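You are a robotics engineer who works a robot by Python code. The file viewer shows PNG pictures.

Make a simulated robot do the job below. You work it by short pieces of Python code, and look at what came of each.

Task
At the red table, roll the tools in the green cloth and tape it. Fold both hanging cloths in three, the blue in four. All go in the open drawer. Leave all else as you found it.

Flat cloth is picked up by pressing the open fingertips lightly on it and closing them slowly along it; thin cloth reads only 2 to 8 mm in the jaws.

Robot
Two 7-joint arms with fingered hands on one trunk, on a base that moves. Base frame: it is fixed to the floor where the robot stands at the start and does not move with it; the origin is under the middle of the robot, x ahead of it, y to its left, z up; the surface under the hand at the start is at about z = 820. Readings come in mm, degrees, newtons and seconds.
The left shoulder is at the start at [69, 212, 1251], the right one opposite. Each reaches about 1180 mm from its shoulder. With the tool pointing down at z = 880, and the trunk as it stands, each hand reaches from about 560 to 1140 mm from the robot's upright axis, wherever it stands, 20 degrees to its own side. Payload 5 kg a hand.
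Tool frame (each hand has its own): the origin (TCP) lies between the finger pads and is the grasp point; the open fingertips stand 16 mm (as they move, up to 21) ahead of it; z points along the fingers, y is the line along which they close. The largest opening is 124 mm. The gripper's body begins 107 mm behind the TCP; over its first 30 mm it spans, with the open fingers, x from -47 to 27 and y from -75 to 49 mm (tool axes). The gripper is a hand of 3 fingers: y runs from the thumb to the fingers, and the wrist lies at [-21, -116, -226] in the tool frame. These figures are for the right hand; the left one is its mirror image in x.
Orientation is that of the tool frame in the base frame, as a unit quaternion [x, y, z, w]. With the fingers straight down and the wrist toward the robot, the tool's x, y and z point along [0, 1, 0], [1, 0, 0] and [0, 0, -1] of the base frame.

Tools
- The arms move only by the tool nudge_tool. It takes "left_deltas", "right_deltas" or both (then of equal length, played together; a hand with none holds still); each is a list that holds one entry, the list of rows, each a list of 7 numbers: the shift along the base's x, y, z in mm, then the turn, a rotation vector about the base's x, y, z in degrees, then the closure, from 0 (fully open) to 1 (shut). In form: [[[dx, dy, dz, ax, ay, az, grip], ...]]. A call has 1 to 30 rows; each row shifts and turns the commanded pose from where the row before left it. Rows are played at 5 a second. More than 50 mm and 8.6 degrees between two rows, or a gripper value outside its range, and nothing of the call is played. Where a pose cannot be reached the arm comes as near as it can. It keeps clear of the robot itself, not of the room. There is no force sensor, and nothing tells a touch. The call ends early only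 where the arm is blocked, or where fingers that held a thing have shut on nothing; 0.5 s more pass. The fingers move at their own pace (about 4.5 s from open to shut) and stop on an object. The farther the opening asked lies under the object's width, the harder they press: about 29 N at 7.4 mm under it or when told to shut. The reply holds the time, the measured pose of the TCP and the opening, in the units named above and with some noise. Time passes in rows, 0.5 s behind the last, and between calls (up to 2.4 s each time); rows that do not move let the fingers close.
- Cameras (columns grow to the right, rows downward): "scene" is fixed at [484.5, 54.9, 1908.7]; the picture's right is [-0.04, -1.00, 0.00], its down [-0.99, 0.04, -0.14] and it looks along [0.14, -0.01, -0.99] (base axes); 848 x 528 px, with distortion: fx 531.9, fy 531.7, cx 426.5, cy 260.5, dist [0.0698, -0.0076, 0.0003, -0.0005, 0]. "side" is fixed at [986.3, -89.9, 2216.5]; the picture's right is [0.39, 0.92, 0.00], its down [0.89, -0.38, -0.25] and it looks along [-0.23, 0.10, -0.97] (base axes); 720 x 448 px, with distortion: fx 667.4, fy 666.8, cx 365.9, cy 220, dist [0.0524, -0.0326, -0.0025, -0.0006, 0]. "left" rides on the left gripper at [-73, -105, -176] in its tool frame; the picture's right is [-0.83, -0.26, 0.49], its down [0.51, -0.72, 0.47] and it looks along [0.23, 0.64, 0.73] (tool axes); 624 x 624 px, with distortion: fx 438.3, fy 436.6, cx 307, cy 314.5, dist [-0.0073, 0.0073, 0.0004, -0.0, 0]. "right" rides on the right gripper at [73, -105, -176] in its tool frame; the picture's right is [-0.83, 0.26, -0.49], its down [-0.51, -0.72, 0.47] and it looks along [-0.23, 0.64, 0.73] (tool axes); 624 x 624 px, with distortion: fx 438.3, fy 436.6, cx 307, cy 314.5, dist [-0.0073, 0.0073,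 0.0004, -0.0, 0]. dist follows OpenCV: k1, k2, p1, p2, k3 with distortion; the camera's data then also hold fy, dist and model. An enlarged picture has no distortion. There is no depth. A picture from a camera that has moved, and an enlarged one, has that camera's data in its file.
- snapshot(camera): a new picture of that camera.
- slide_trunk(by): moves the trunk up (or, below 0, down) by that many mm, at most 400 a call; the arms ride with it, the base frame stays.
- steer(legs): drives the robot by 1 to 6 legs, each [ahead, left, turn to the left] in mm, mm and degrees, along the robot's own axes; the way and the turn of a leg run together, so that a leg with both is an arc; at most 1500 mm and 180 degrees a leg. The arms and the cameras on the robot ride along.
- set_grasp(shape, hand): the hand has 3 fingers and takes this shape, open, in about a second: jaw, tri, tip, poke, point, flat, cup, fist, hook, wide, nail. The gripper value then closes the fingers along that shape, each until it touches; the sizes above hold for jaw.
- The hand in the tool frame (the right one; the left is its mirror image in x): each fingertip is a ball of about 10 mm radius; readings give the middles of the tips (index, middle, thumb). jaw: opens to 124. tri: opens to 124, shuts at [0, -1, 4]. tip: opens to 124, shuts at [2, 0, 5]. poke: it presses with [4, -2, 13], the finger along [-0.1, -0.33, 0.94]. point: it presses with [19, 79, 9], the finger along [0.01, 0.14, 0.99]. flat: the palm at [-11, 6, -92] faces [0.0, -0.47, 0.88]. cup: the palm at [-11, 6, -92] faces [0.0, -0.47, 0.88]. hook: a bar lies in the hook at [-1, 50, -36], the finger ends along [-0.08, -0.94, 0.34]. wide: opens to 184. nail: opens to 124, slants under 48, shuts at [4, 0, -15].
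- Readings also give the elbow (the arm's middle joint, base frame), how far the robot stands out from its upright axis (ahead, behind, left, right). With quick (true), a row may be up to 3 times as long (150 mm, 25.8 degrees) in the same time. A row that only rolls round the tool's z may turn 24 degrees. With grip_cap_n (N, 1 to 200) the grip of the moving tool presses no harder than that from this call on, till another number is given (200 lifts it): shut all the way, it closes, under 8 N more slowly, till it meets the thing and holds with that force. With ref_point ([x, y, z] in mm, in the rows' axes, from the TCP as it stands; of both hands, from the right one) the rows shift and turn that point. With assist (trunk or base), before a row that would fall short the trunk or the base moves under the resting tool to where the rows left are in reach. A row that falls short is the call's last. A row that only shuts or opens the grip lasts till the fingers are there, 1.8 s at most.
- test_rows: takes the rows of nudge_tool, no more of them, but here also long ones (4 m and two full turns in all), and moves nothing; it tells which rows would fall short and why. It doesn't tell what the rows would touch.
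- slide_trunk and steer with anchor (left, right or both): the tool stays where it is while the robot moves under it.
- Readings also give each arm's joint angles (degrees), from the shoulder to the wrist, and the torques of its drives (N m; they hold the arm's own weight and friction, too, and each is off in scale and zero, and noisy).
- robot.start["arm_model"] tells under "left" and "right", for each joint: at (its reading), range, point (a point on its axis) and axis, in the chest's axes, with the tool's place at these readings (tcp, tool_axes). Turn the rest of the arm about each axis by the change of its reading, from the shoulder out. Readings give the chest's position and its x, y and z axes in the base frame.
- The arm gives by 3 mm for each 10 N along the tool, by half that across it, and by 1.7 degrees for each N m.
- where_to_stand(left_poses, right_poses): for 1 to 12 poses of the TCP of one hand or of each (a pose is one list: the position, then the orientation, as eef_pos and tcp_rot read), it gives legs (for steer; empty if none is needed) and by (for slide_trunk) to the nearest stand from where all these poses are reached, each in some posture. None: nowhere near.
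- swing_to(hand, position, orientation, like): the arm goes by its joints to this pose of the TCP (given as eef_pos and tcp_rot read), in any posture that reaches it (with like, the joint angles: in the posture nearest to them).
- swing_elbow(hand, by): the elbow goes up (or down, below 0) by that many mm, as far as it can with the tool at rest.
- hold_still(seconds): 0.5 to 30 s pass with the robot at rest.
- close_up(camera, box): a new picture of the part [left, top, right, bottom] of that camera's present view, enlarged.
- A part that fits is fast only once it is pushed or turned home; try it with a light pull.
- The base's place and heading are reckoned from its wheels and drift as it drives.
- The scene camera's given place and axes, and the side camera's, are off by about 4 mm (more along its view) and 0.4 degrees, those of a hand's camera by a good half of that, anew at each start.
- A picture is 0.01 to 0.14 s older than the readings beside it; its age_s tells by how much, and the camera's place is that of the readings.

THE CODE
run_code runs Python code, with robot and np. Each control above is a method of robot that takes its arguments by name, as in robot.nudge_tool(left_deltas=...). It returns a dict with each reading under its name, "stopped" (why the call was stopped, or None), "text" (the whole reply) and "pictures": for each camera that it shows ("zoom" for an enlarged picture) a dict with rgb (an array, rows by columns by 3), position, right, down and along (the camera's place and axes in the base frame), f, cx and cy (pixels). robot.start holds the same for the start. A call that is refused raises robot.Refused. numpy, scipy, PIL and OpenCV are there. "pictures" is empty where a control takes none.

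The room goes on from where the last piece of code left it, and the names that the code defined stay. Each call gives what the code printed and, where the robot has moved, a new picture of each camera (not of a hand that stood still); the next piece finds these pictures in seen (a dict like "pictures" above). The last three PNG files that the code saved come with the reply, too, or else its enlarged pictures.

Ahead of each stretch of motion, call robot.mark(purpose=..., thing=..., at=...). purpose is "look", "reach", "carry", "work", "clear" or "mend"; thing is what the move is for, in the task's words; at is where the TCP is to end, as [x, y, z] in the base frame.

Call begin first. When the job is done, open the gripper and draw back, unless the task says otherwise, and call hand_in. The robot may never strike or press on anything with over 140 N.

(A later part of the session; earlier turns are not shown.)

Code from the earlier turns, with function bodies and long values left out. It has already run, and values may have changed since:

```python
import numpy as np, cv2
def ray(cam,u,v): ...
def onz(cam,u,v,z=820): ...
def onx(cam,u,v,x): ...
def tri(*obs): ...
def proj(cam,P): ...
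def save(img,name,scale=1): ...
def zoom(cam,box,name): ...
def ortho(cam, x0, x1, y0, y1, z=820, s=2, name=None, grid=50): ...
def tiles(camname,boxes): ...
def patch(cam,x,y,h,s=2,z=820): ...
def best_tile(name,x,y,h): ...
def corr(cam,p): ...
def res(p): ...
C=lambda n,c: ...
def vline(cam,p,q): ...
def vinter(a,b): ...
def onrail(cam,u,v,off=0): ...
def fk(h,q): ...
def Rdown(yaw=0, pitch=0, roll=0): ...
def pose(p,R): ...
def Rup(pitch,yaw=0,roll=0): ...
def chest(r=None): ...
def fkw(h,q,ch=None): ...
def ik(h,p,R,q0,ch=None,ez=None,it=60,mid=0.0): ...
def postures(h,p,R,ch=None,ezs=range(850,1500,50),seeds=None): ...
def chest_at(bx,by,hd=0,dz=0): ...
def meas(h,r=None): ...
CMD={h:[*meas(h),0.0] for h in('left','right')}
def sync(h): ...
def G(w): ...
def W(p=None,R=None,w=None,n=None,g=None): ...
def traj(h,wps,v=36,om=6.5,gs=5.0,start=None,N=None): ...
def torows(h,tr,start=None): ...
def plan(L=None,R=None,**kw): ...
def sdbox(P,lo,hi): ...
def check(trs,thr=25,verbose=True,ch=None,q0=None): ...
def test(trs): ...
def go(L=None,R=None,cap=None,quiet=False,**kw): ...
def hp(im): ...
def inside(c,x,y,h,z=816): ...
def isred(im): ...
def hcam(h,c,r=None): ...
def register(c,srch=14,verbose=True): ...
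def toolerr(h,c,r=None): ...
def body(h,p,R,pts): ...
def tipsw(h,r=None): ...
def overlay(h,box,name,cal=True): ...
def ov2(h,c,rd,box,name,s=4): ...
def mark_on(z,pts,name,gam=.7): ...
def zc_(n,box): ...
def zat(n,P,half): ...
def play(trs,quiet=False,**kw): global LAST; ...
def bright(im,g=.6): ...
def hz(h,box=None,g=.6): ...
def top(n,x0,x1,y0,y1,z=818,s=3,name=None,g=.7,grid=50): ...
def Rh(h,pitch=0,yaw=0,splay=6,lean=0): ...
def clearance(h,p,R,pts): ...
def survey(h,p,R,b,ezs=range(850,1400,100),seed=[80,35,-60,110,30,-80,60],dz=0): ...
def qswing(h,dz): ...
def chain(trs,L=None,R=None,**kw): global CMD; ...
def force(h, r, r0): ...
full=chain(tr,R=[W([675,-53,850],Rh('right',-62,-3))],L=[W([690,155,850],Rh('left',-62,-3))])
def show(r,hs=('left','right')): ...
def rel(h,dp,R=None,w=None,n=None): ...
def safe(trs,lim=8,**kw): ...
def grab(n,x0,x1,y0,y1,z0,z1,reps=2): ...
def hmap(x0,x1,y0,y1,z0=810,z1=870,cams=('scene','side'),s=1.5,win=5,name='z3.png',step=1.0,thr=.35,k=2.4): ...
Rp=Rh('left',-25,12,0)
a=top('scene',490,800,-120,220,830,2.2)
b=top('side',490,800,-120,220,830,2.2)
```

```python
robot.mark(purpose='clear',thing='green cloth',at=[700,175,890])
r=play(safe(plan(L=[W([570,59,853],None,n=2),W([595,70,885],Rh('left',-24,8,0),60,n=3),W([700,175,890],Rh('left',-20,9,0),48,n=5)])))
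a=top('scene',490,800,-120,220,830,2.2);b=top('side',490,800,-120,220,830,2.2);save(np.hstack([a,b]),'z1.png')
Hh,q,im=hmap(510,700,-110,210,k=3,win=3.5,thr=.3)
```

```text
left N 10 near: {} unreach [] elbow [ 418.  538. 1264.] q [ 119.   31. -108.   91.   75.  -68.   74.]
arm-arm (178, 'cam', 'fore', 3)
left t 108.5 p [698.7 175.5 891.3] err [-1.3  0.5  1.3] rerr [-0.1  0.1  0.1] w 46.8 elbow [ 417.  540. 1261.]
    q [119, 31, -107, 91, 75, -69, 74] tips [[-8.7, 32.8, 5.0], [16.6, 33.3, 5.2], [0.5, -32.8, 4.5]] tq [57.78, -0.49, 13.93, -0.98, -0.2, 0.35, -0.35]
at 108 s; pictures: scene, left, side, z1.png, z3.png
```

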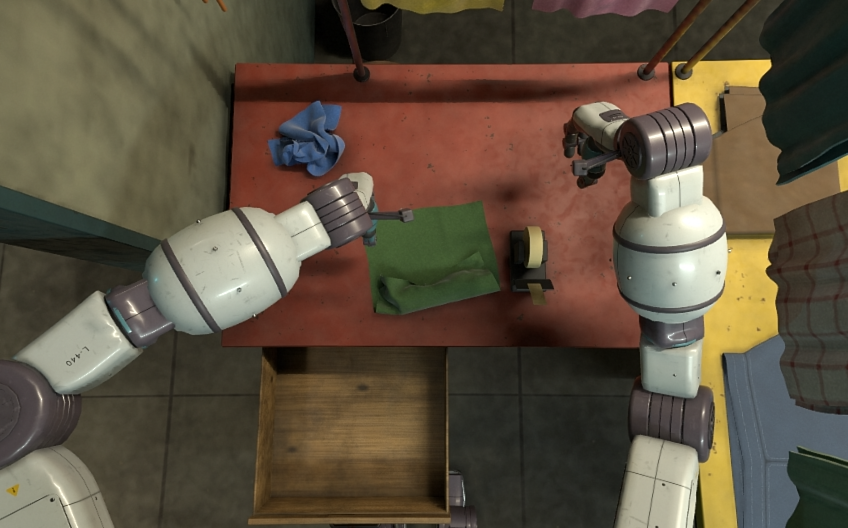

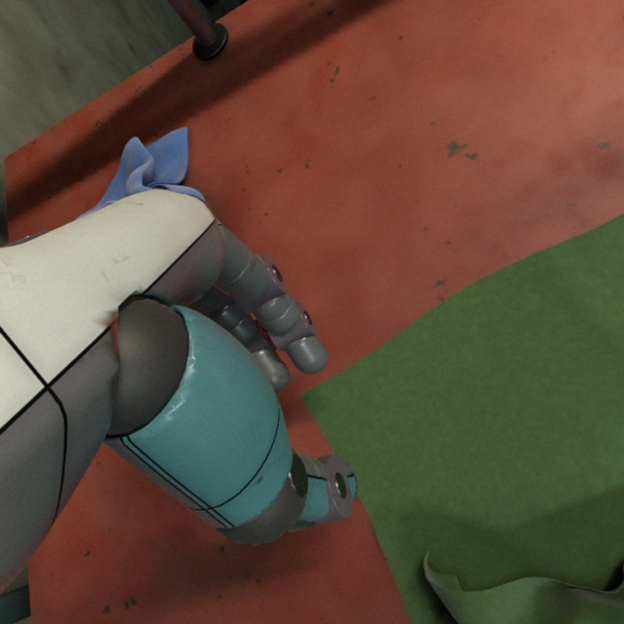

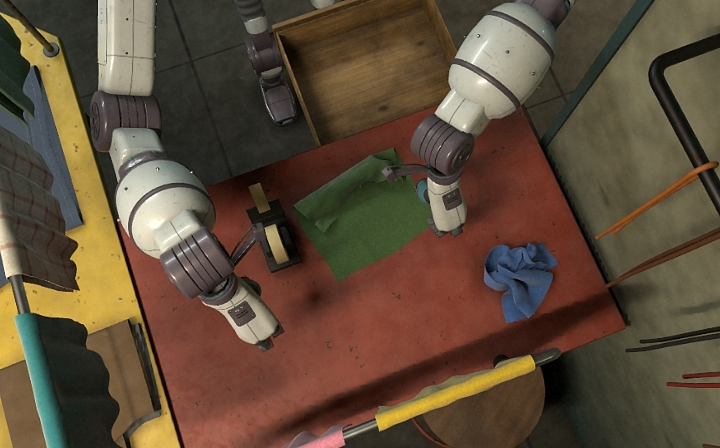

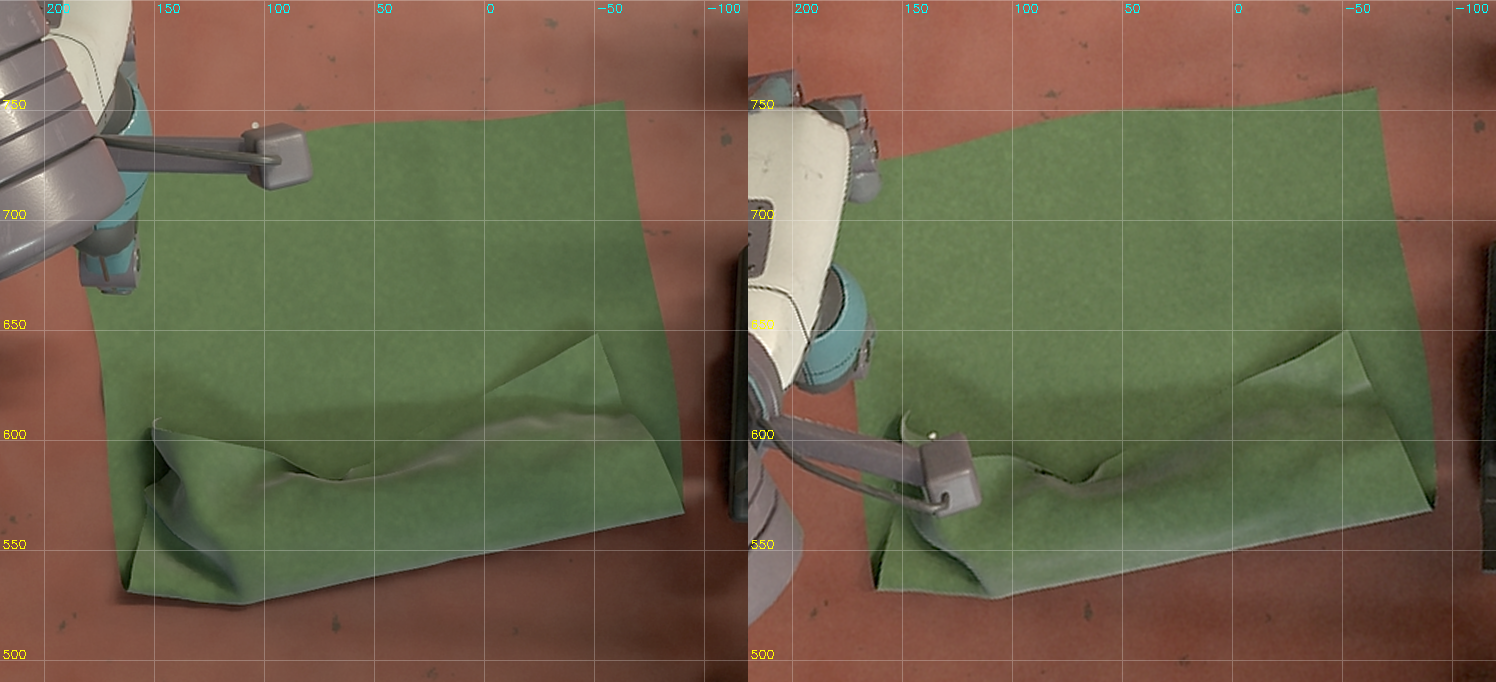

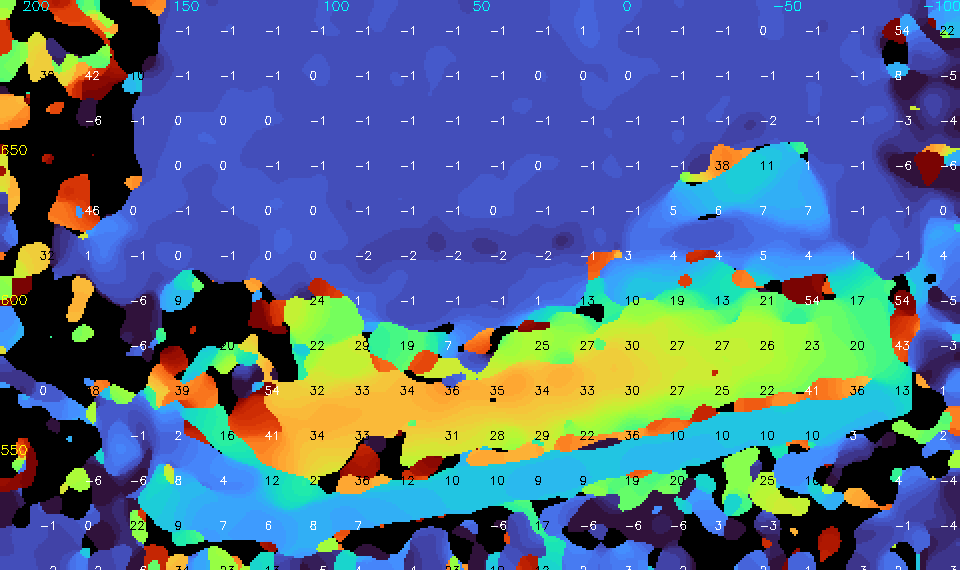

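```python
def eL(p): return np.array(p,float)+np.array([-1,9,0])
yw=8.5;u=np.array([np.cos(np.radians(yw)),np.sin(np.radians(yw)),0])
pl=np.array([722,166,0])-39*u;pr=np.array([753,-32,0])-39*u
print(pl,pr)
tr=plan(L=[W(None,None,n=4),W(eL(pl)+[0,0,848],Rh('left',1,yw),46,n=8)],R=[W([745,-120,965],Rh('right',-8,5),44,n=5),W(pr+[0,-6,885],Rh('right',0,yw),46,n=4),W(pr+[0,0,850],Rh('right',1,yw),46,n=3)])
safe(tr,thr=35)
full=chain(tr,R=[W(pr+[-18,0,830]),W([770,-25,850],Rh('right',4,-2)),W([700,-25,925],Rh('right',15,-2)),W([620,-25,915],Rh('right',28,-2)),W([555,-25,850],Rh('right',38,-2)),W([505,-25,850])],
  L=[W(eL(pl)+[-18,0,826]),W([775,182,850],Rh('left',4,-2)),W([705,182,925],Rh('left',15,-2)),W([625,182,915],Rh('left',28,-2)),W([560,182,850],Rh('left',38,-2)),W([510,182,850])])
q=check(full,thr=35)
```

```text
[683.42838133 160.23543297   0.        ] [714.42838133 -37.76456703   0.        ]
left N 12 near: {} unreach [] elbow [ 404.  563. 1240.] q [ 116.   34. -113.  105.   42.  -64.   92.]
right N 12 near: {'tape': (5, 'fore', 11)} unreach [] elbow [ 248. -274.  887.] q [ 57.  23. -24. 101.  26. -82.  14.]
arm-arm (46, 'cam', 'cam', 11)
Traceback (most recent call last):
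  File "code66", line 7, in <module>
    safe(tr,thr=35)
    ~~~~^^^^^^^^^^^
  File "code54", line 11, in safe
    if bad or aa<8 or re.search(r'unreach \[\d',s): raise RuntimeError(f'not safe {bad} {aa}')
                                                    ^^^^^^^^^^^^^^^^^^^^^^^^^^^^^^^^^^^^^^^^^^
RuntimeError: not safe [('tape', 5)] 46
at 108 s; pictures: none, as the robot has not moved
```

```python
def tail(tr): return chain(tr,R=[W(pr+[-18,0,830]),W([770,-25,850],Rh('right',4,-2)),W([700,-25,925],Rh('right',15,-2)),W([620,-25,915],Rh('right',28,-2)),W([555,-25,850],Rh('right',38,-2)),W([505,-25,850])],
  L=[W(eL(pl)+[-18,0,826]),W([775,182,850],Rh('left',4,-2)),W([705,182,925],Rh('left',15,-2)),W([625,182,915],Rh('left',28,-2)),W([560,182,850],Rh('left',38,-2)),W([510,182,850])])
for dz in(0,35,50):
    print(dz);q=check(tr,thr=35,q0={'right':qswing('right',dz)});q=check(tail(tr),thr=35,q0={'right':qswing('right',dz)})
print(survey('right',[555,-25,850],Rh('right',38,-2),(-79,110),ezs=range(800,1100,50)))
print(survey('right',pr+[0,0,830],Rh('right',1,yw),(-79,110),ezs=range(850,1100,50)))
```

```text
0
left N 12 near: {} unreach [] elbow [ 404.  563. 1240.] q [ 116.   34. -113.  105.   42.  -64.   92.]
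right N 12 near: {'tape': (4, 'fore', 11)} unreach [] elbow [ 247. -272.  886.] q [ 57.  23. -24. 101.  26. -82.  14.]
arm-arm (46, 'cam', 'cam', 11)
left N 28 near: {} unreach [] elbow [ 339.  627. 1132.] q [ 100.   43. -122.  134.  -24.  -90.  107.]
right N 28 near: {'tape': (-10, 'fore', 15), 'disp': (23, 'fore', 15)} unreach [] elbow [ -62. -301.  819.] q [ 15.  26. -24. 136. -26. -52.  40.]
arm-arm (38, 'cam', 'cam', 15)
35
left N 12 near: {} unreach [] elbow [ 404.  563. 1240.] q [ 116.   34. -113.  105.   42.  -64.   92.]
right N 12 near: {'sidecloth': (28, 'fore', 0), 'tape': (15, 'fore', 11)} unreach [] elbow [ 262. -330.  931.] q [ 62.  31. -35. 101.  32. -77.  23.]
arm-arm (46, 'cam', 'cam', 11)
left N 28 near: {} unreach [] elbow [ 339.  627. 1132.] q [ 100.   43. -122.  134.  -24.  -90.  107.]
right N 28 near: {'sidecloth': (28, 'fore', 0), 'tape': (-2, 'fore', 15), 'disp': (33, 'fore', 15), 'ytable': (-2, 'fore', 27), 'postY2': (4, 'fore', 27)} unreach [] elbow [  -0. -384.  865.] q [ 23.  39. -36. 136. -31. -59.  56.]
arm-arm (38, 'cam', 'cam', 15)
50
left N 12 near: {} unreach [] elbow [ 404.  563. 1240.] q [ 116.   34. -113.  105.   42.  -64.   92.]
right N 12 near: {'sidecloth': (11, 'fore', 0), 'tape': (21, 'fore', 11)} unreach [] elbow [ 268. -349.  950.] q [ 65.  34. -39. 101.  34. -75.  26.]
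arm-arm (46, 'cam', 'cam', 11)
left N 28 near: {} unreach [] elbow [ 339.  627. 1132.] q [ 100.   43. -122.  134.  -24.  -90.  107.]
right N 28 near: {'sidecloth': (11, 'fore', 0), 'tape': (3, 'fore', 15), 'ytable': (-6, 'fore', 27), 'postY2': (-20, 'fore', 27)} unreach [] elbow [  25. -408.  886.] q [ 27.  43. -41. 136. -32. -62.  62.]
arm-arm (38, 'cam', 'cam', 15)
[([-28, -264, 800], -50, {}), ([31, -363, 850], -57, {'ytable': 14, 'postY2': 25}), ([84, -417, 900], -62, {'ytable': 4, 'postY2': 4}), ([133, -449, 950], -67, {'sidecloth': 19, 'postY2': 42}), ([180, -466, 1000], -72, {'sidecloth': -8}), ([225, -472, 1050], -76, {'sidecloth': -55})]
[([232, -216, 850], -83, {'disp': 24, 'tape': -14}), ([250, -306, 900], -77, {'disp': 32, 'tape': -5}), ([267, -357, 950], -72, {'disp': 39, 'tape': 7}), ([284, -390, 1000], -67, {'sidecloth': 19, 'disp': 39, 'tape': 22}), ([301, -411, 1050], -62, {'sidecloth': -24, 'disp': 39, 'tape': 37})]
at 108 s; pictures: none, as the robot has not moved
```

```python
for b in[(-80,230),(-130,230)]:
    print(b)
    print(' pinch',survey('right',pr+[0,0,830],Rh('right',1,yw),b,ezs=range(900,1300,75)))
    print(' fold',survey('right',[555,-25,850],Rh('right',38,-2),b,ezs=range(850,1300,75)))
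    print(' tape',survey('right',[540,-146,930],Rh('right',35,-3,0),b,ezs=range(850,1300,75)))
    print(' Lfold',survey('left',[510,182,850],Rh('left',38,-2),b,ezs=range(950,1300,75)))
    print(' Lpinch',survey('left',[775,182,850],Rh('left',4,-2),b,ezs=range(950,1300,75)))
```

```text
(-80, 230)
 pinch [([212, -226, 900], -76, {'disp': 39, 'tape': 0}), ([223, -300, 975], -66, {'disp': 39, 'tape': 18}), ([240, -341, 1050], -58, {'sidecloth': 43, 'disp': 39, 'tape': 38}), ([261, -359, 1125], -49, {'sidecloth': 24, 'disp': 39}), ([285, -359, 1200], -41, {'sidecloth': 26, 'disp': 39}), ([313, -338, 1275], -31, {'disp': 39})]
 fold [([-59, -240, 850], -42, {}), ([-12, -334, 925], -46, {}), ([42, -388, 1000], -52, {'sidecloth': 25, 'postY2': 2}), ([103, -415, 1075], -58, {'sidecloth': -36, 'postY2': 21}), ([168, -417, 1150], -65, {'sidecloth': -36}), ([239, -393, 1225], -72, {'sidecloth': -9})]
 tape [([-73, -237, 850], -51, {'tape': 43}), ([-74, -328, 925], -47, {'tape': 43}), ([-59, -388, 1000], -46, {'postY2': 24, 'tape': 43}), ([-34, -428, 1075], -47, {'sidecloth': 32, 'postY2': -21, 'tape': 43}), ([1, -451, 1150], -49, {'sidecloth': 3, 'postY2': -62, 'tape': 43}), ([44, -458, 1225], -52, {'sidecloth': -27, 'postY2': -46, 'tape': 43})]
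 Lfold [([290, 666, 950], -89, {}), ([357, 655, 1025], -95, {}), ([409, 624, 1100], -100, {}), ([447, 573, 1175], -103, {}), ([468, 501, 1250], -104, {})]
 Lpinch [([355, 531, 950], -77, {}), ([392, 579, 1025], -72, {}), ([419, 598, 1100], -66, {}), ([440, 596, 1175], -59, {}), ([453, 573, 1250], -51, {})]
(-130, 230)
 pinch [([200, -185, 900], -76, {'disp': 39, 'tape': 4}), ([208, -271, 975], -66, {'disp': 39, 'tape': 20}), ([224, -315, 1050], -57, {'disp': 39, 'tape': 39}), ([243, -335, 1125], -48, {'disp': 39}), ([266, -334, 1200], -39, {'disp': 39}), ([292, -311, 1275], -28, {'disp': 39})]
 fold [([-57, -246, 850], -43, {}), ([-15, -332, 925], -46, {}), ([34, -381, 1000], -51, {'sidecloth': 33, 'postY2': 8}), ([87, -405, 1075], -56, {'sidecloth': -26, 'postY2': 13}), ([144, -406, 1150], -61, {'sidecloth': -25}), ([206, -383, 1225], -67, {'sidecloth': 0})]
 tape [([-71, -245, 850], -51, {'tape': 43}), ([-71, -334, 925], -48, {'tape': 43}), ([-57, -391, 1000], -47, {'postY2': 20, 'tape': 43}), ([-34, -428, 1075], -47, {'sidecloth': 32, 'postY2': -21, 'tape': 43}), ([-2, -448, 1150], -48, {'sidecloth': 6, 'postY2': -58, 'tape': 43}), ([37, -452, 1225], -51, {'sidecloth': -20, 'postY2': -53, 'tape': 43})]
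 Lfold [([242, 664, 950], -83, {}), ([304, 661, 1025], -89, {}), ([353, 637, 1100], -93, {}), ([390, 595, 1175], -95, {}), ([413, 530, 1250], -97, {})]
 Lpinch [([313, 485, 950], -74, {}), ([352, 547, 1025], -68, {}), ([379, 570, 1100], -62, {}), ([398, 569, 1175], -54, {}), ([410, 546, 1250], -46, {})]
at 108 s; pictures: none, as the robot has not moved
```

```python
robot.mark(purpose='reach',thing='green cloth (far hem)',at=[714,-38,832])
r=robot.steer(legs=[[-20,120,0]],anchor='left');LAST=r
show(r);print(r['robot x, y, heading'])
for h in('left','right'):sync(h)
```

```text
left t 111.7 p [699.  173.8 891.8] err [-1.  -1.2  1.8] rerr [ 0.  -0.1 -0.1] w 47.3 elbow [ 437.  554. 1256.]
    q [118, 18, -106, 81, 77, -70, 77] tips [[-9.0, 32.8, 5.1], [16.2, 33.8, 4.6], [0.5, -34.9, 3.3]] tq [60.19, -0.11, 13.78, -1.77, -0.19, 0.35, -0.31]
right t 111.7 p [748.2 -96.7 990.7] err [-21.8 118.3   0.7] rerr [-0.1 -0.  -0.1] w 41.6 elbow [ 323. -200. 1012.]
    q [77, 28, -18, 82, 38, -102, 8] tips [[9.1, 30.5, 4.8], [-16.1, 32.1, 4.7], [-0.4, -32.1, 2.4]] tq [37.13, 11.54, 8.23, 13.76, 0.21, 1.12, 0.1]
[-96.0, 228.6, 0.1]
at 112 s; pictures: scene, right, side
```

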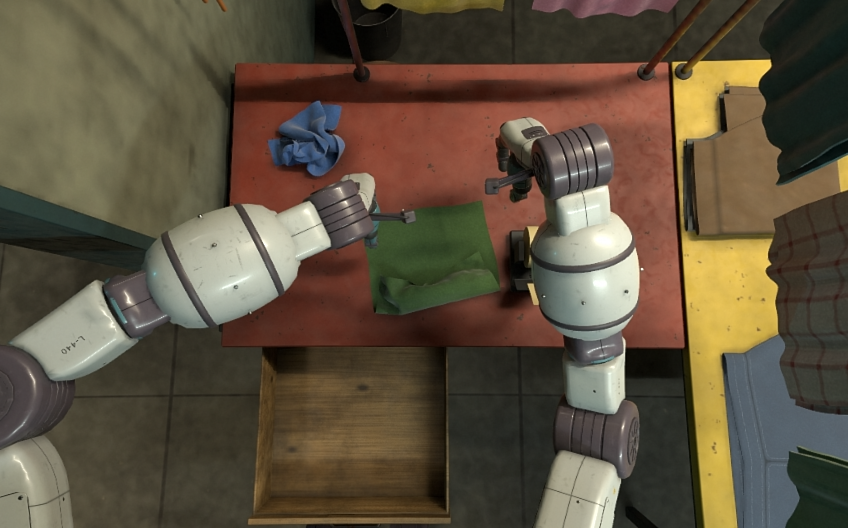

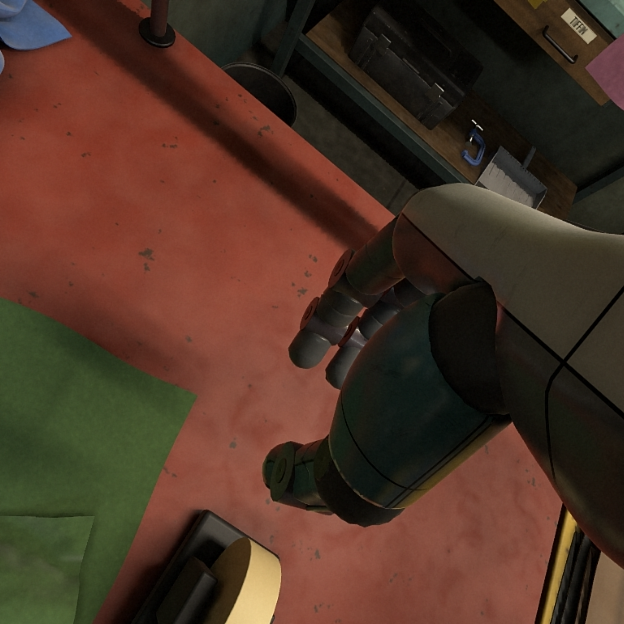

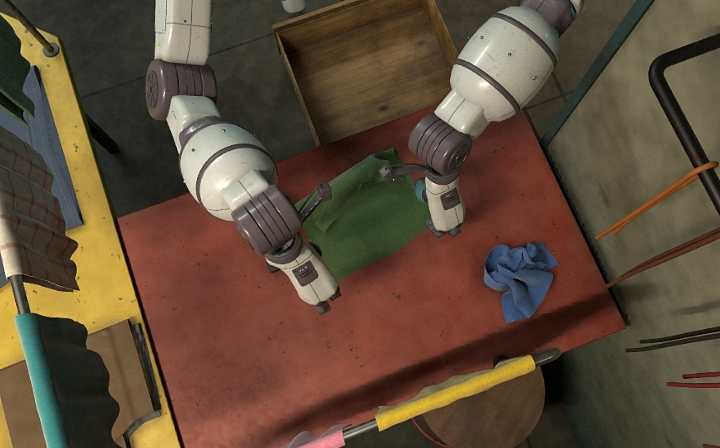

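```python
def snap(h): return robot.snapshot(camera=h)['pictures'][h]
eL_=toolerr('left',snap('left'));eR_=toolerr('right',snap('right'))
tr=plan(L=[W(None,None,n=2),W(pl+[2,11,848],Rh('left',1,yw),46,n=6)],R=[W(pr+[12,-16,925],Rh('right',-5,6),46,n=4),W(pr+[0,0,850],Rh('right',1,yw),46,n=4)])
for dz in(100,130,160):
    print(dz);q=check(tr,thr=35,q0={'right':qswing('right',dz)});q=check(tail(tr),thr=35,q0={'right':qswing('right',dz)})
```

```text
matches 7 inl 5 cam corr [-5.63 -9.02 -0.78 -1.16  0.18  0.21]
left true-told at TCP [ -6.6 -13.   -2.4]
matches 23 inl 21 cam corr [ 0.1  -2.93  0.1   0.12 -0.12 -0.  ]
right true-told at TCP [ 0.5 -2.5  0.1]
100
left N 8 near: {} unreach [] elbow [ 432.  571. 1247.] q [ 117.   20. -114.   96.   47.  -65.   96.]
right N 8 near: {} unreach [] elbow [ 229. -321. 1034.] q [ 72.  48. -49.  96.  48. -62.  24.]
arm-arm (48, 'cam', 'cam', 7)
left N 24 near: {} unreach [] elbow [ 417.  592. 1163.] q [ 108.   22. -126.  126.  -10. -100.  116.]
right N 24 near: {'tape': (30, 'fore', 11), 'sidecloth': (9, 'fore', 18), 'postY2': (-9, 'fore', 23)} unreach [] elbow [   5. -396. 1012.] q [ 28.  63. -39. 134. -28. -54.  80.]
arm-arm (38, 'cam', 'cam', 11)
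130
left N 8 near: {} unreach [] elbow [ 432.  571. 1247.] q [ 117.   20. -114.   96.   47.  -65.   96.]
right N 8 near: {} unreach [] elbow [ 237. -336. 1069.] q [ 79.  51. -59.  96.  51. -58.  28.]
arm-arm (48, 'cam', 'cam', 7)
left N 24 near: {} unreach [] elbow [ 417.  592. 1163.] q [ 108.   22. -126.  126.  -10. -100.  116.]
right N 24 near: {'sidecloth': (-18, 'fore', 19), 'postY2': (-22, 'fore', 23)} unreach [] elbow [  40. -413. 1053.] q [ 40.  68. -53. 134. -30. -58.  88.]
arm-arm (38, 'cam', 'cam', 11)
160
left N 8 near: {} unreach [] elbow [ 432.  571. 1247.] q [ 117.   20. -114.   96.   47.  -65.   96.]
right N 8 near: {} unreach [] elbow [ 245. -346. 1103.] q [ 85.  53. -69.  96.  53. -54.  32.]
arm-arm (48, 'cam', 'cam', 7)
left N 24 near: {} unreach [] elbow [ 417.  592. 1163.] q [ 108.   22. -126.  126.  -10. -100.  116.]
right N 24 near: {'sidecloth': (-37, 'fore', 22), 'postY2': (-13, 'fore', 23)} unreach [] elbow [  65. -420. 1081.] q [ 51.  70. -66. 134. -31. -60.  93.]
arm-arm (38, 'cam', 'cam', 11)
at 112 s; pictures: none, as the robot has not moved
```

```python
r=robot.swing_elbow(hand='right',by=85);LAST=r
r=play(safe(tr));BASE={h:meas(h)[0]-CMD[h][0] for h in('left','right')}
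a,ia=hz('left',[224,220,524,520],.6);b,ib=hz('right',[120,220,420,520],.6);save(np.hstack([ia,ib]),'z1.png')
```

```text
left N 8 near: {} unreach [] elbow [ 433.  572. 1247.] q [ 117.   20. -114.   96.   47.  -65.   96.]
right N 8 near: {} unreach [] elbow [ 226. -312. 1015.] q [ 69.  46. -45.  96.  47. -64.  22.]
arm-arm (48, 'cam', 'cam', 7)
left t 115.3 p [685.6 172.2 847.6] err [ 0.2  1.  -0.4] rerr [ 0.2 -0.1  0. ] w 46.0 elbow [ 432.  573. 1244.]
    q [117, 20, -113, 96, 47, -65, 96] tips [[-9.0, 32.8, 5.1], [16.3, 32.8, 4.8], [-0.1, -33.8, 4.1]] tq [56.44, -0.61, 14.11, -1.38, -0.65, 0.12, -0.32]
right t 115.3 p [714.3 -37.2 850. ] err [-0.1  0.6 -0. ] rerr [-0.  -0.1 -0.1] w 45.8 elbow [ 225. -311. 1015.]
    q [69, 46, -44, 96, 46, -64, 22] tips [[9.6, 32.3, 5.3], [-15.7, 31.6, 4.7], [0.1, -33.4, 2.6]] tq [30.72, 17.84, 13.44, 11.17, -0.14, 1.38, 0.22]
at 115 s; pictures: scene, right, left, side, z1.png
```

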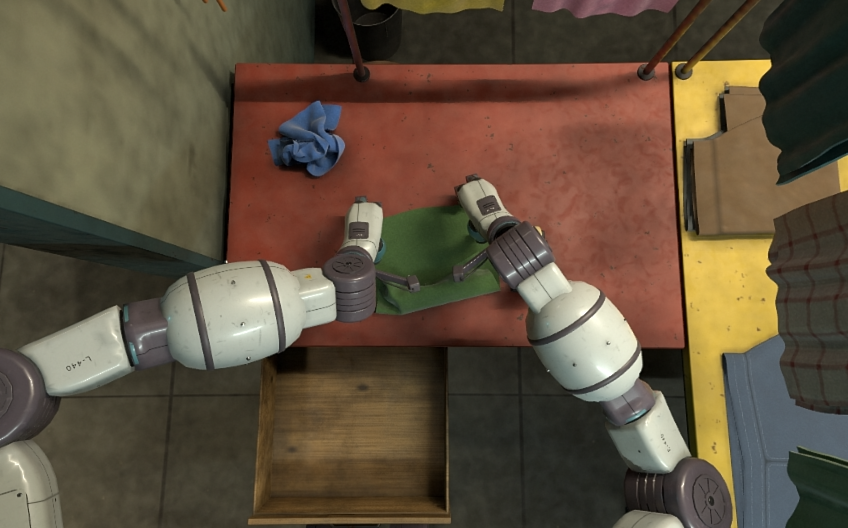

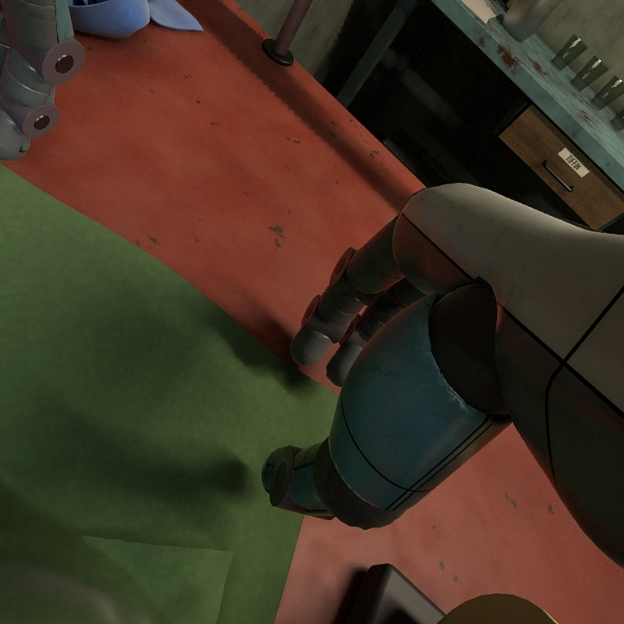

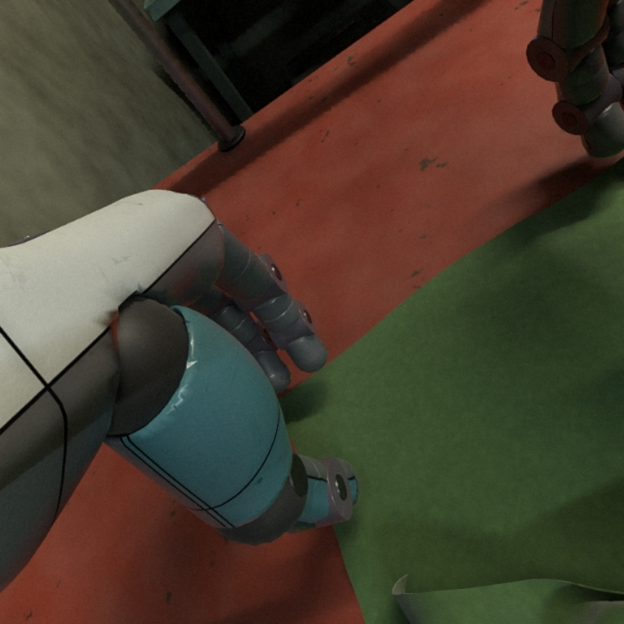

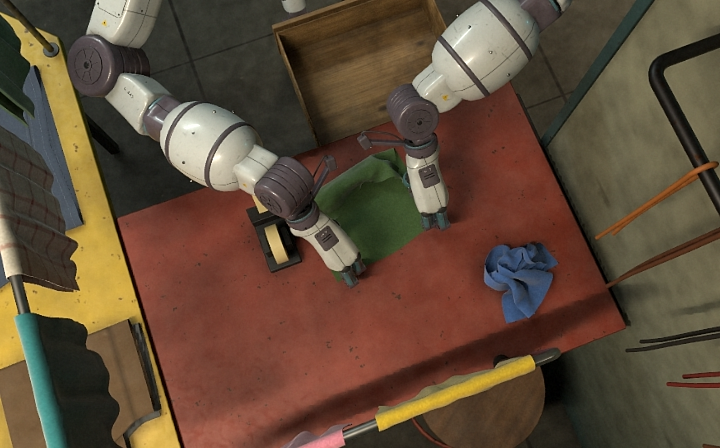

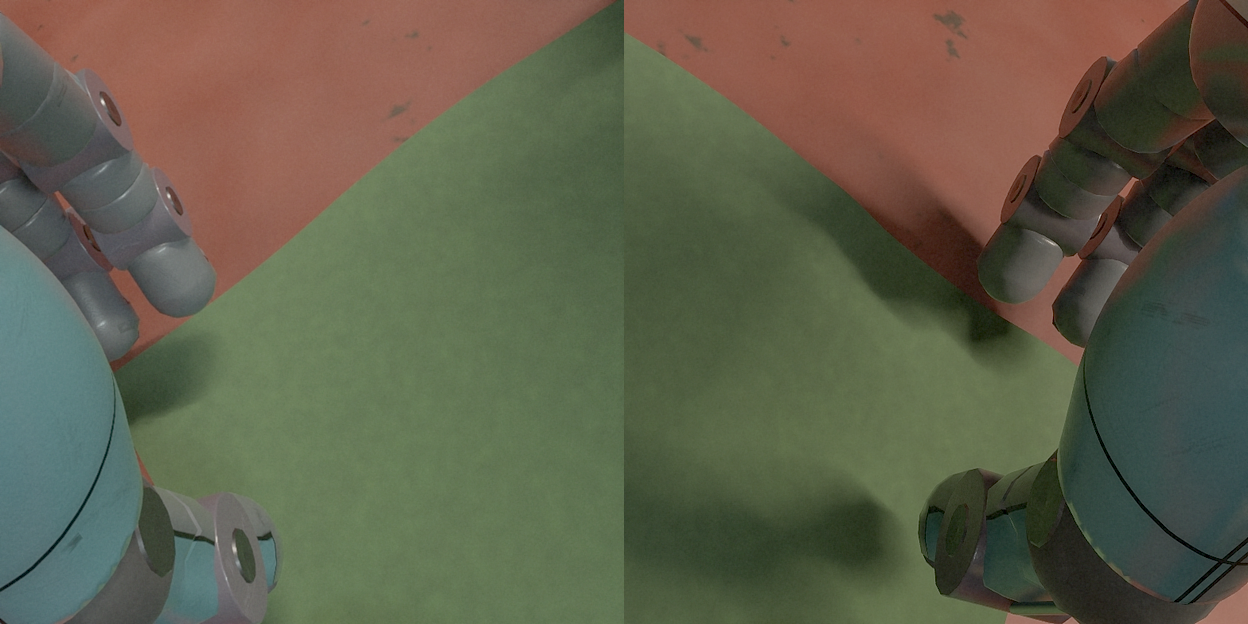

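```python
def landing(h,zs,name=None,box=None):
    # draws where the tips would land when going straight down to the surface zs (told)
    z=zc_(h,box or ([200,270,480,550] if h=='left' else [140,270,420,550]));im=bright(z['rgb'])
    for t in tipsw(h):
        P=np.array([[t[0]+10*np.cos(a),t[1]+10*np.sin(a),zs] for a in np.linspace(0,6.29,24)])
        cv2.polylines(im,[proj(z,P).round().astype(np.int32)],True,(255,255,0),1);u_=proj(z,[t[0],t[1],zs])[0];cv2.circle(im,(int(u_[0]),int(u_[1])),2,(255,0,0),-1)
    if name:save(im,name)
    return z,im
cl=hcam('left',seen['left']);cr=hcam('right',seen['right'])
print('L hem',[onz(cl,*uv,815).round(1) for uv in[(283,396),(330,364),(420,287),(292,450),(335,535)]],tipsw('left').round(1))
print('R hem',[onz(cr,*uv,819).round(1) for uv in[(338,393),(285,362),(200,290),(302,520)]],tipsw('right').round(1))
a,ia=landing('left',815);b,ib=landing('right',819);save(np.hstack([ia,ib]),'z1.png')
```

```text
L hem [array([723. , 201.5, 815. ]), array([727.8, 166.5, 815. ]), array([746.4,  99.5, 815. ]), array([688.1, 202.9, 815. ]), array([638.7, 189.5, 815. ])] [[718.9 164.7 843.1]
 [717.7 189.9 843.5]
 [651.9 170.6 842.8]]
R hem [array([757.8, -57.8, 819. ]), array([748.7, -20.3, 819. ]), array([746.8,  44.4, 819. ]), array([682.6, -74.6, 819. ])] [[743.3 -19.9 845.3]
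 [748.9 -44.5 846. ]
 [682.  -45.4 846.7]]
at 115 s; pictures: z1.png
```

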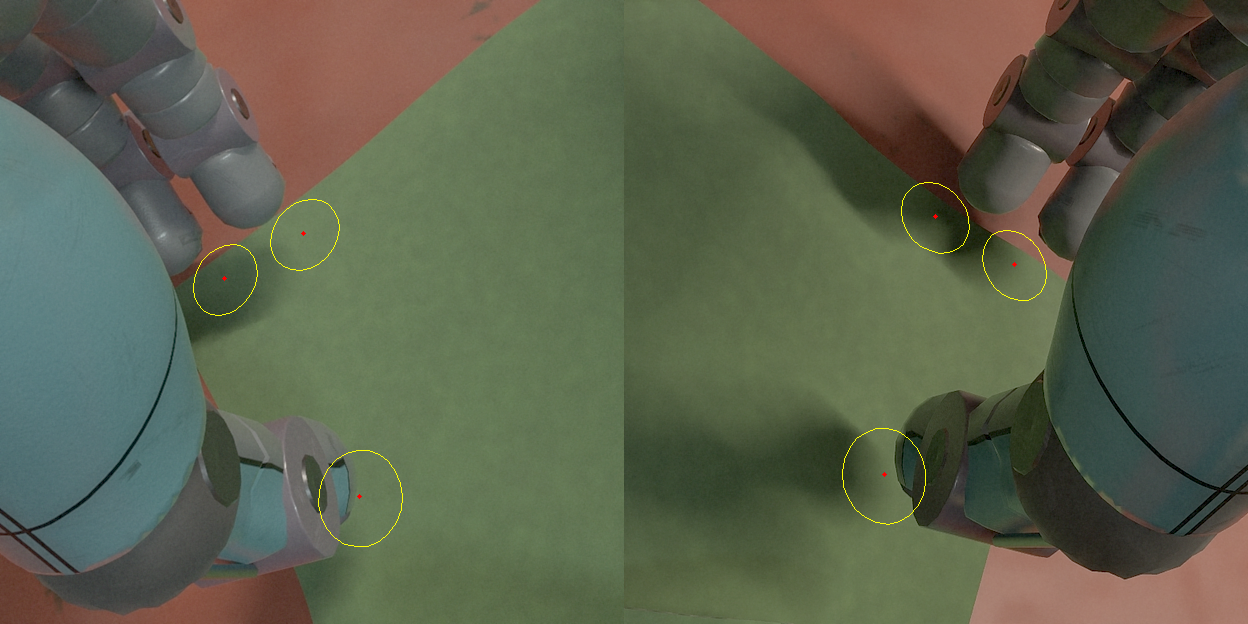

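```python
r=go(L=[rel('left',[2,-2,-13],n=2),rel('left',[2,-2,-19],n=2)],R=[rel('right',[0,0,-12],n=2),rel('right',[0,0,-18],n=2)],cap=200)
```

```text
left t 116.4 p [687.7 170.  831.6] err [0.3 0.8 2.6] rerr [ 0.1 -0.1  0. ] w 46.3 elbow [ 434.  566. 1235.]
    q [116, 19, -114, 94, 46, -64, 96] tips [[-9.0, 32.8, 5.1], [16.3, 32.8, 4.8], [-0.1, -33.8, 4.1]] tq [53.0, 0.04, 12.31, -1.09, -0.38, 0.06, -0.42]
right t 116.4 p [714.3 -37.2 833.7] err [-0.1  0.6  1.7] rerr [-0.   0.  -0.1] w 46.0 elbow [ 223. -308. 1009.]
    q [68, 46, -45, 96, 46, -63, 22] tips [[9.6, 32.3, 5.3], [-15.7, 31.6, 4.7], [0.1, -33.4, 2.6]] tq [28.95, 15.99, 12.79, 9.98, 0.02, 0.88, 0.15]
at 116 s; pictures: scene, right, left, side
```

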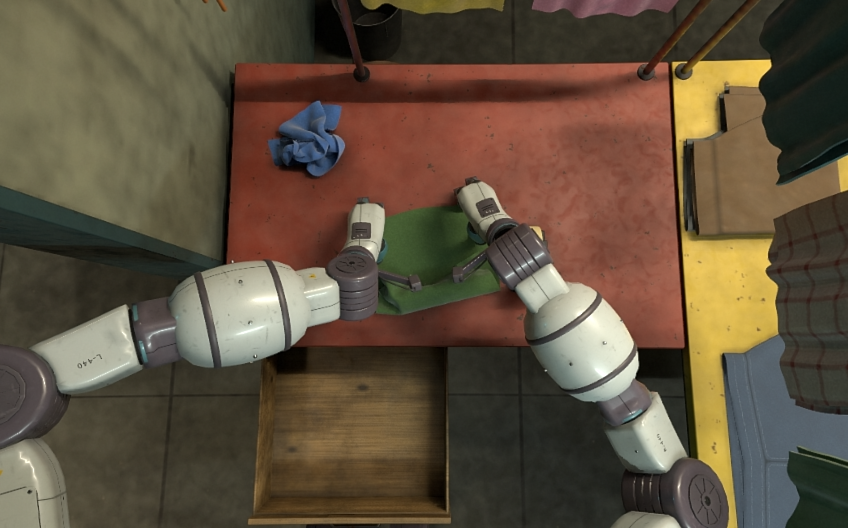

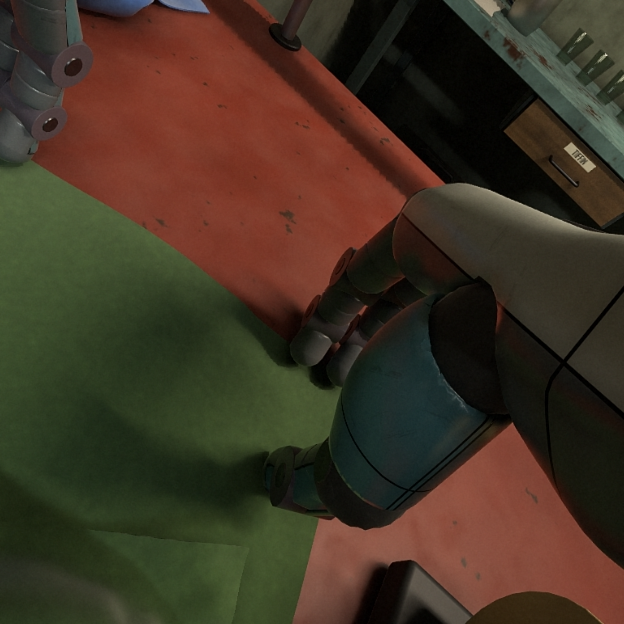

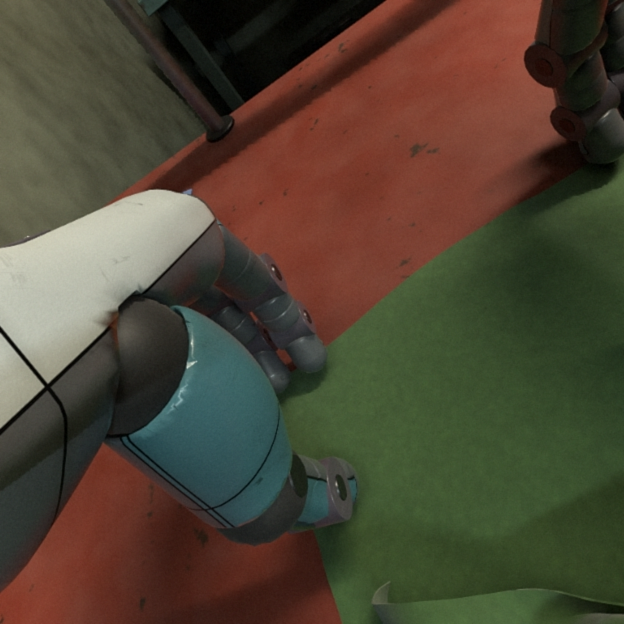

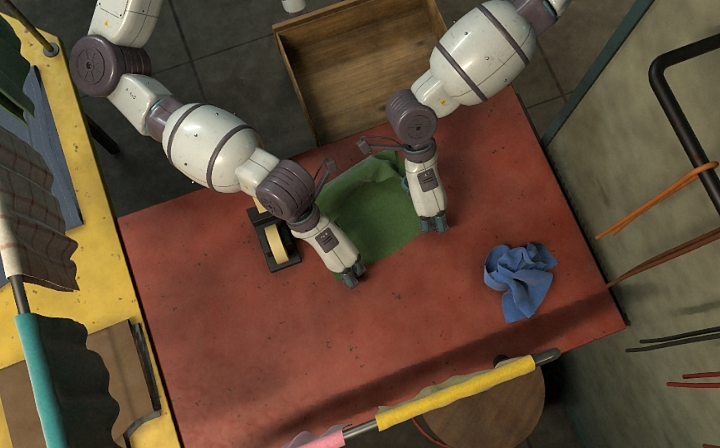

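```python
def pinch_wps(h,shift,yaw,p0=1,p1=3,splay=6,w0=46,dz=3.5):
    # shift>0: the thumb does the travelling
    u=np.array([np.cos(np.radians(yaw)),np.sin(np.radians(yaw)),0]);c=CMD[h][0]
    n1=max(3,round((w0-20)/3.7))
    return [W(c+u*shift*.6+[0,0,-1.5],Rh(h,p0+(p1-p0)*.7,yaw,splay),20,n=n1),W(c+u*shift+[0,0,-dz],Rh(h,p1,yaw,splay),0,n=6),W(None,None,n=2)]
robot.mark(purpose='reach',thing='green cloth (pinch the far hem)',at=[700,-40,830])
r=go(L=pinch_wps('left',-14,yw,1,2.5),R=pinch_wps('right',-14,yw,1,2.5))
a,ia=hz('left',[240,300,460,520]);b,ib=hz('right',[170,300,390,520]);save(np.hstack([ia,ib]),'z1.png')
```

```text
left t 120.1 p [673.7 167.  828.9] err [ 0.1 -0.2  3.4] rerr [-0.3 -0.1  0. ] w 3.9 elbow [ 432.  570. 1230.]
    q [115, 20, -114, 97, 43, -66, 99] tips [[-8.2, 10.0, 3.8], [14.8, 7.2, 1.7], [-0.9, -0.6, -0.3]] tq [48.67, -0.42, 11.23, 0.28, 0.02, 0.1, -0.41]
right t 120.1 p [700.7 -39.7 831.5] err [0.1 0.1 3. ] rerr [ 0.1 -0.1 -0.3] w 0.8 elbow [ 207. -318. 1006.]
    q [66, 48, -44, 98, 44, -61, 24] tips [[10.8, 8.4, 3.0], [-14.0, 5.1, 2.0], [-0.7, -1.1, 1.4]] tq [25.17, 17.37, 11.67, 9.7, 0.2, 0.71, 0.2]
at 120 s; pictures: scene, right, left, side, z1.png
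```

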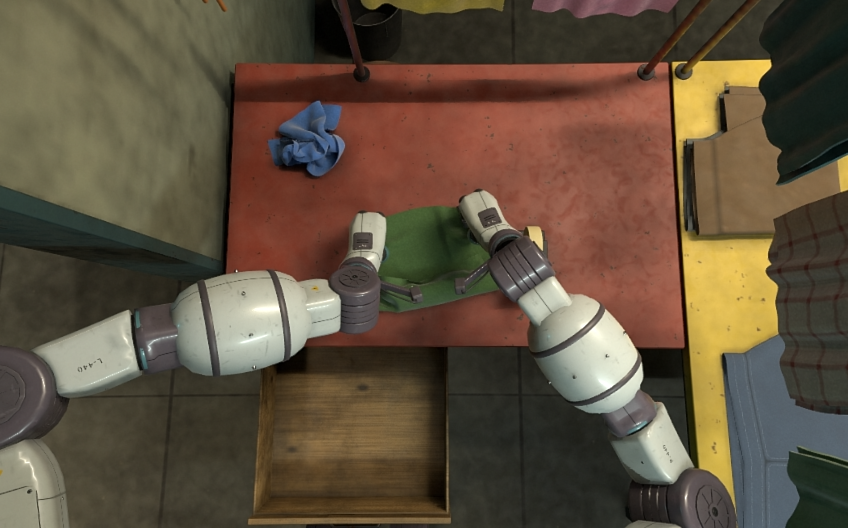

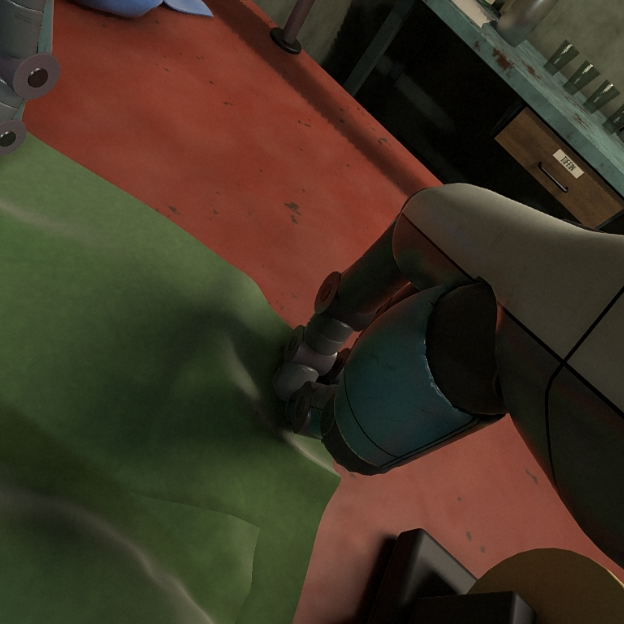

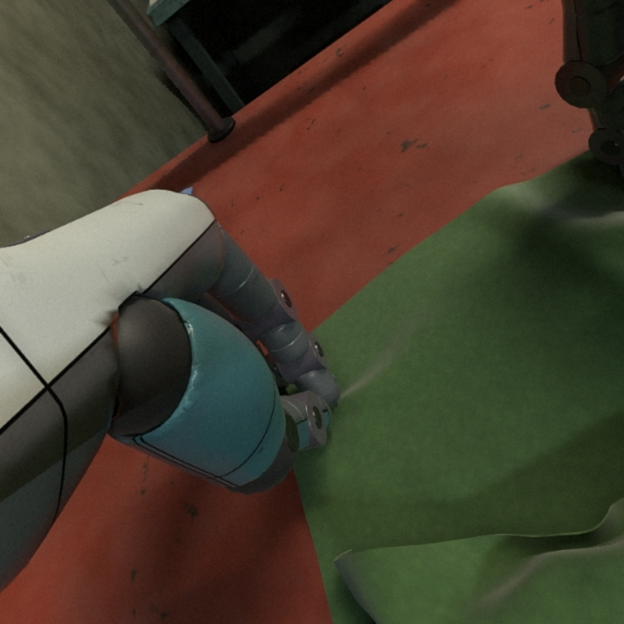

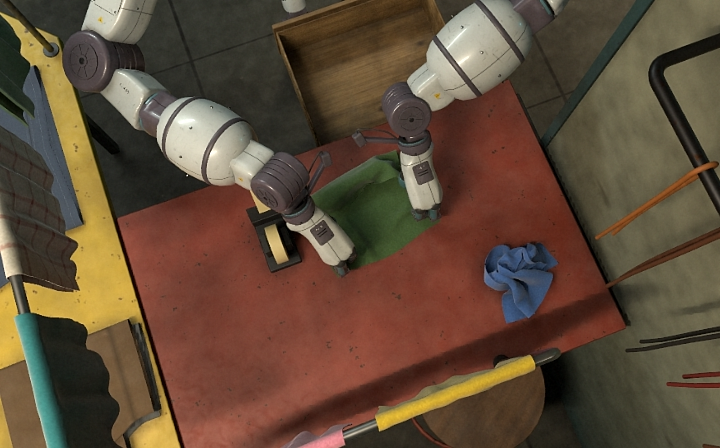

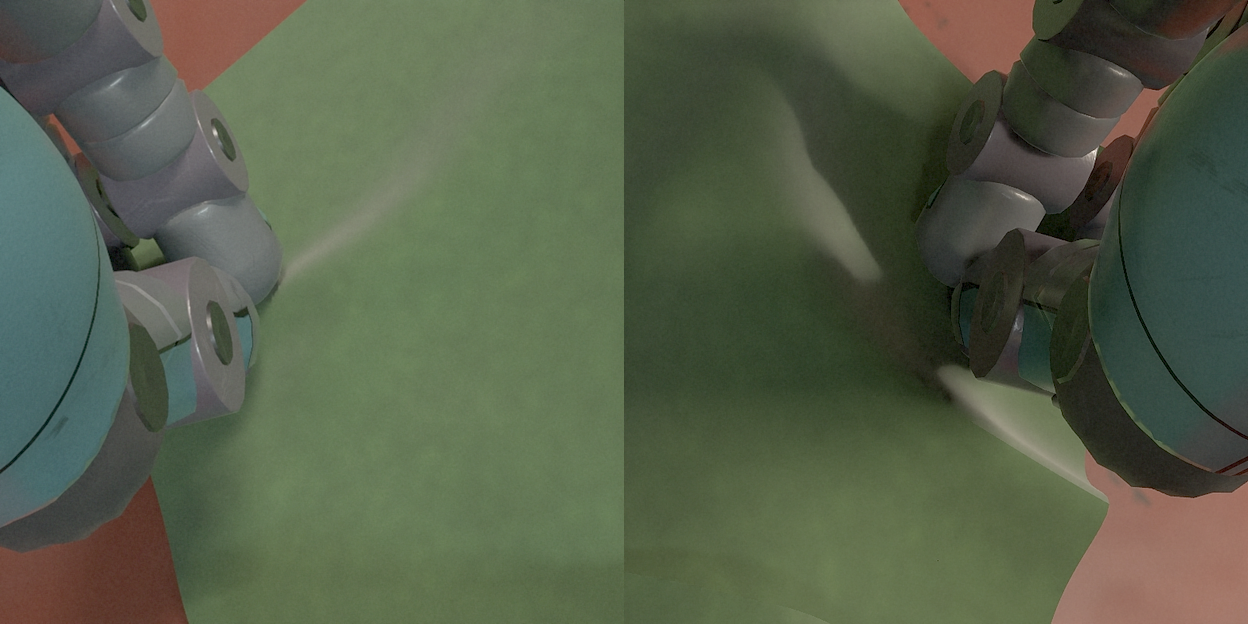

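```python
robot.mark(purpose='mend',thing='green cloth (pinch the far hem again)',at=[700,-40,830])
r=go(L=[rel('left',[0,0,12],None,10,n=2),rel('left',[4,0,20],Rh('left',-1,yw),68,n=11)],R=[rel('right',[0,0,12],None,10,n=2),rel('right',[0,1,20],Rh('right',-1,yw),68,n=11)])
a,ia=landing('left',816,box=[200,250,540,590]);b,ib=landing('right',819,box=[90,250,430,590]);save(np.hstack([ia,ib]),'z1.png')
```

```text
left t 123.2 p [677.8 167.3 845.9] err [0.2 0.1 0.4] rerr [ 0.1 -0.3  0. ] w 55.1 elbow [ 433.  571. 1244.]
    q [117, 20, -113, 96, 49, -65, 95] tips [[-9.5, 38.6, 4.9], [15.9, 38.9, 4.7], [0.1, -39.2, 3.3]] tq [57.25, -0.61, 13.79, -0.78, -0.6, 0.17, -0.3]
right t 123.2 p [701.1 -38.2 847.7] err [ 0.5  0.6 -0.8] rerr [ 0.2 -0.  -0.1] w 56.4 elbow [ 222. -314. 1015.]
    q [69, 47, -44, 98, 48, -66, 22] tips [[8.3, 40.0, 5.2], [-16.0, 40.4, 5.1], [0.2, -39.7, 3.1]] tq [30.97, 16.79, 14.08, 10.97, -0.29, 1.46, 0.15]
at 123 s; pictures: scene, right, left, side, z1.png
```

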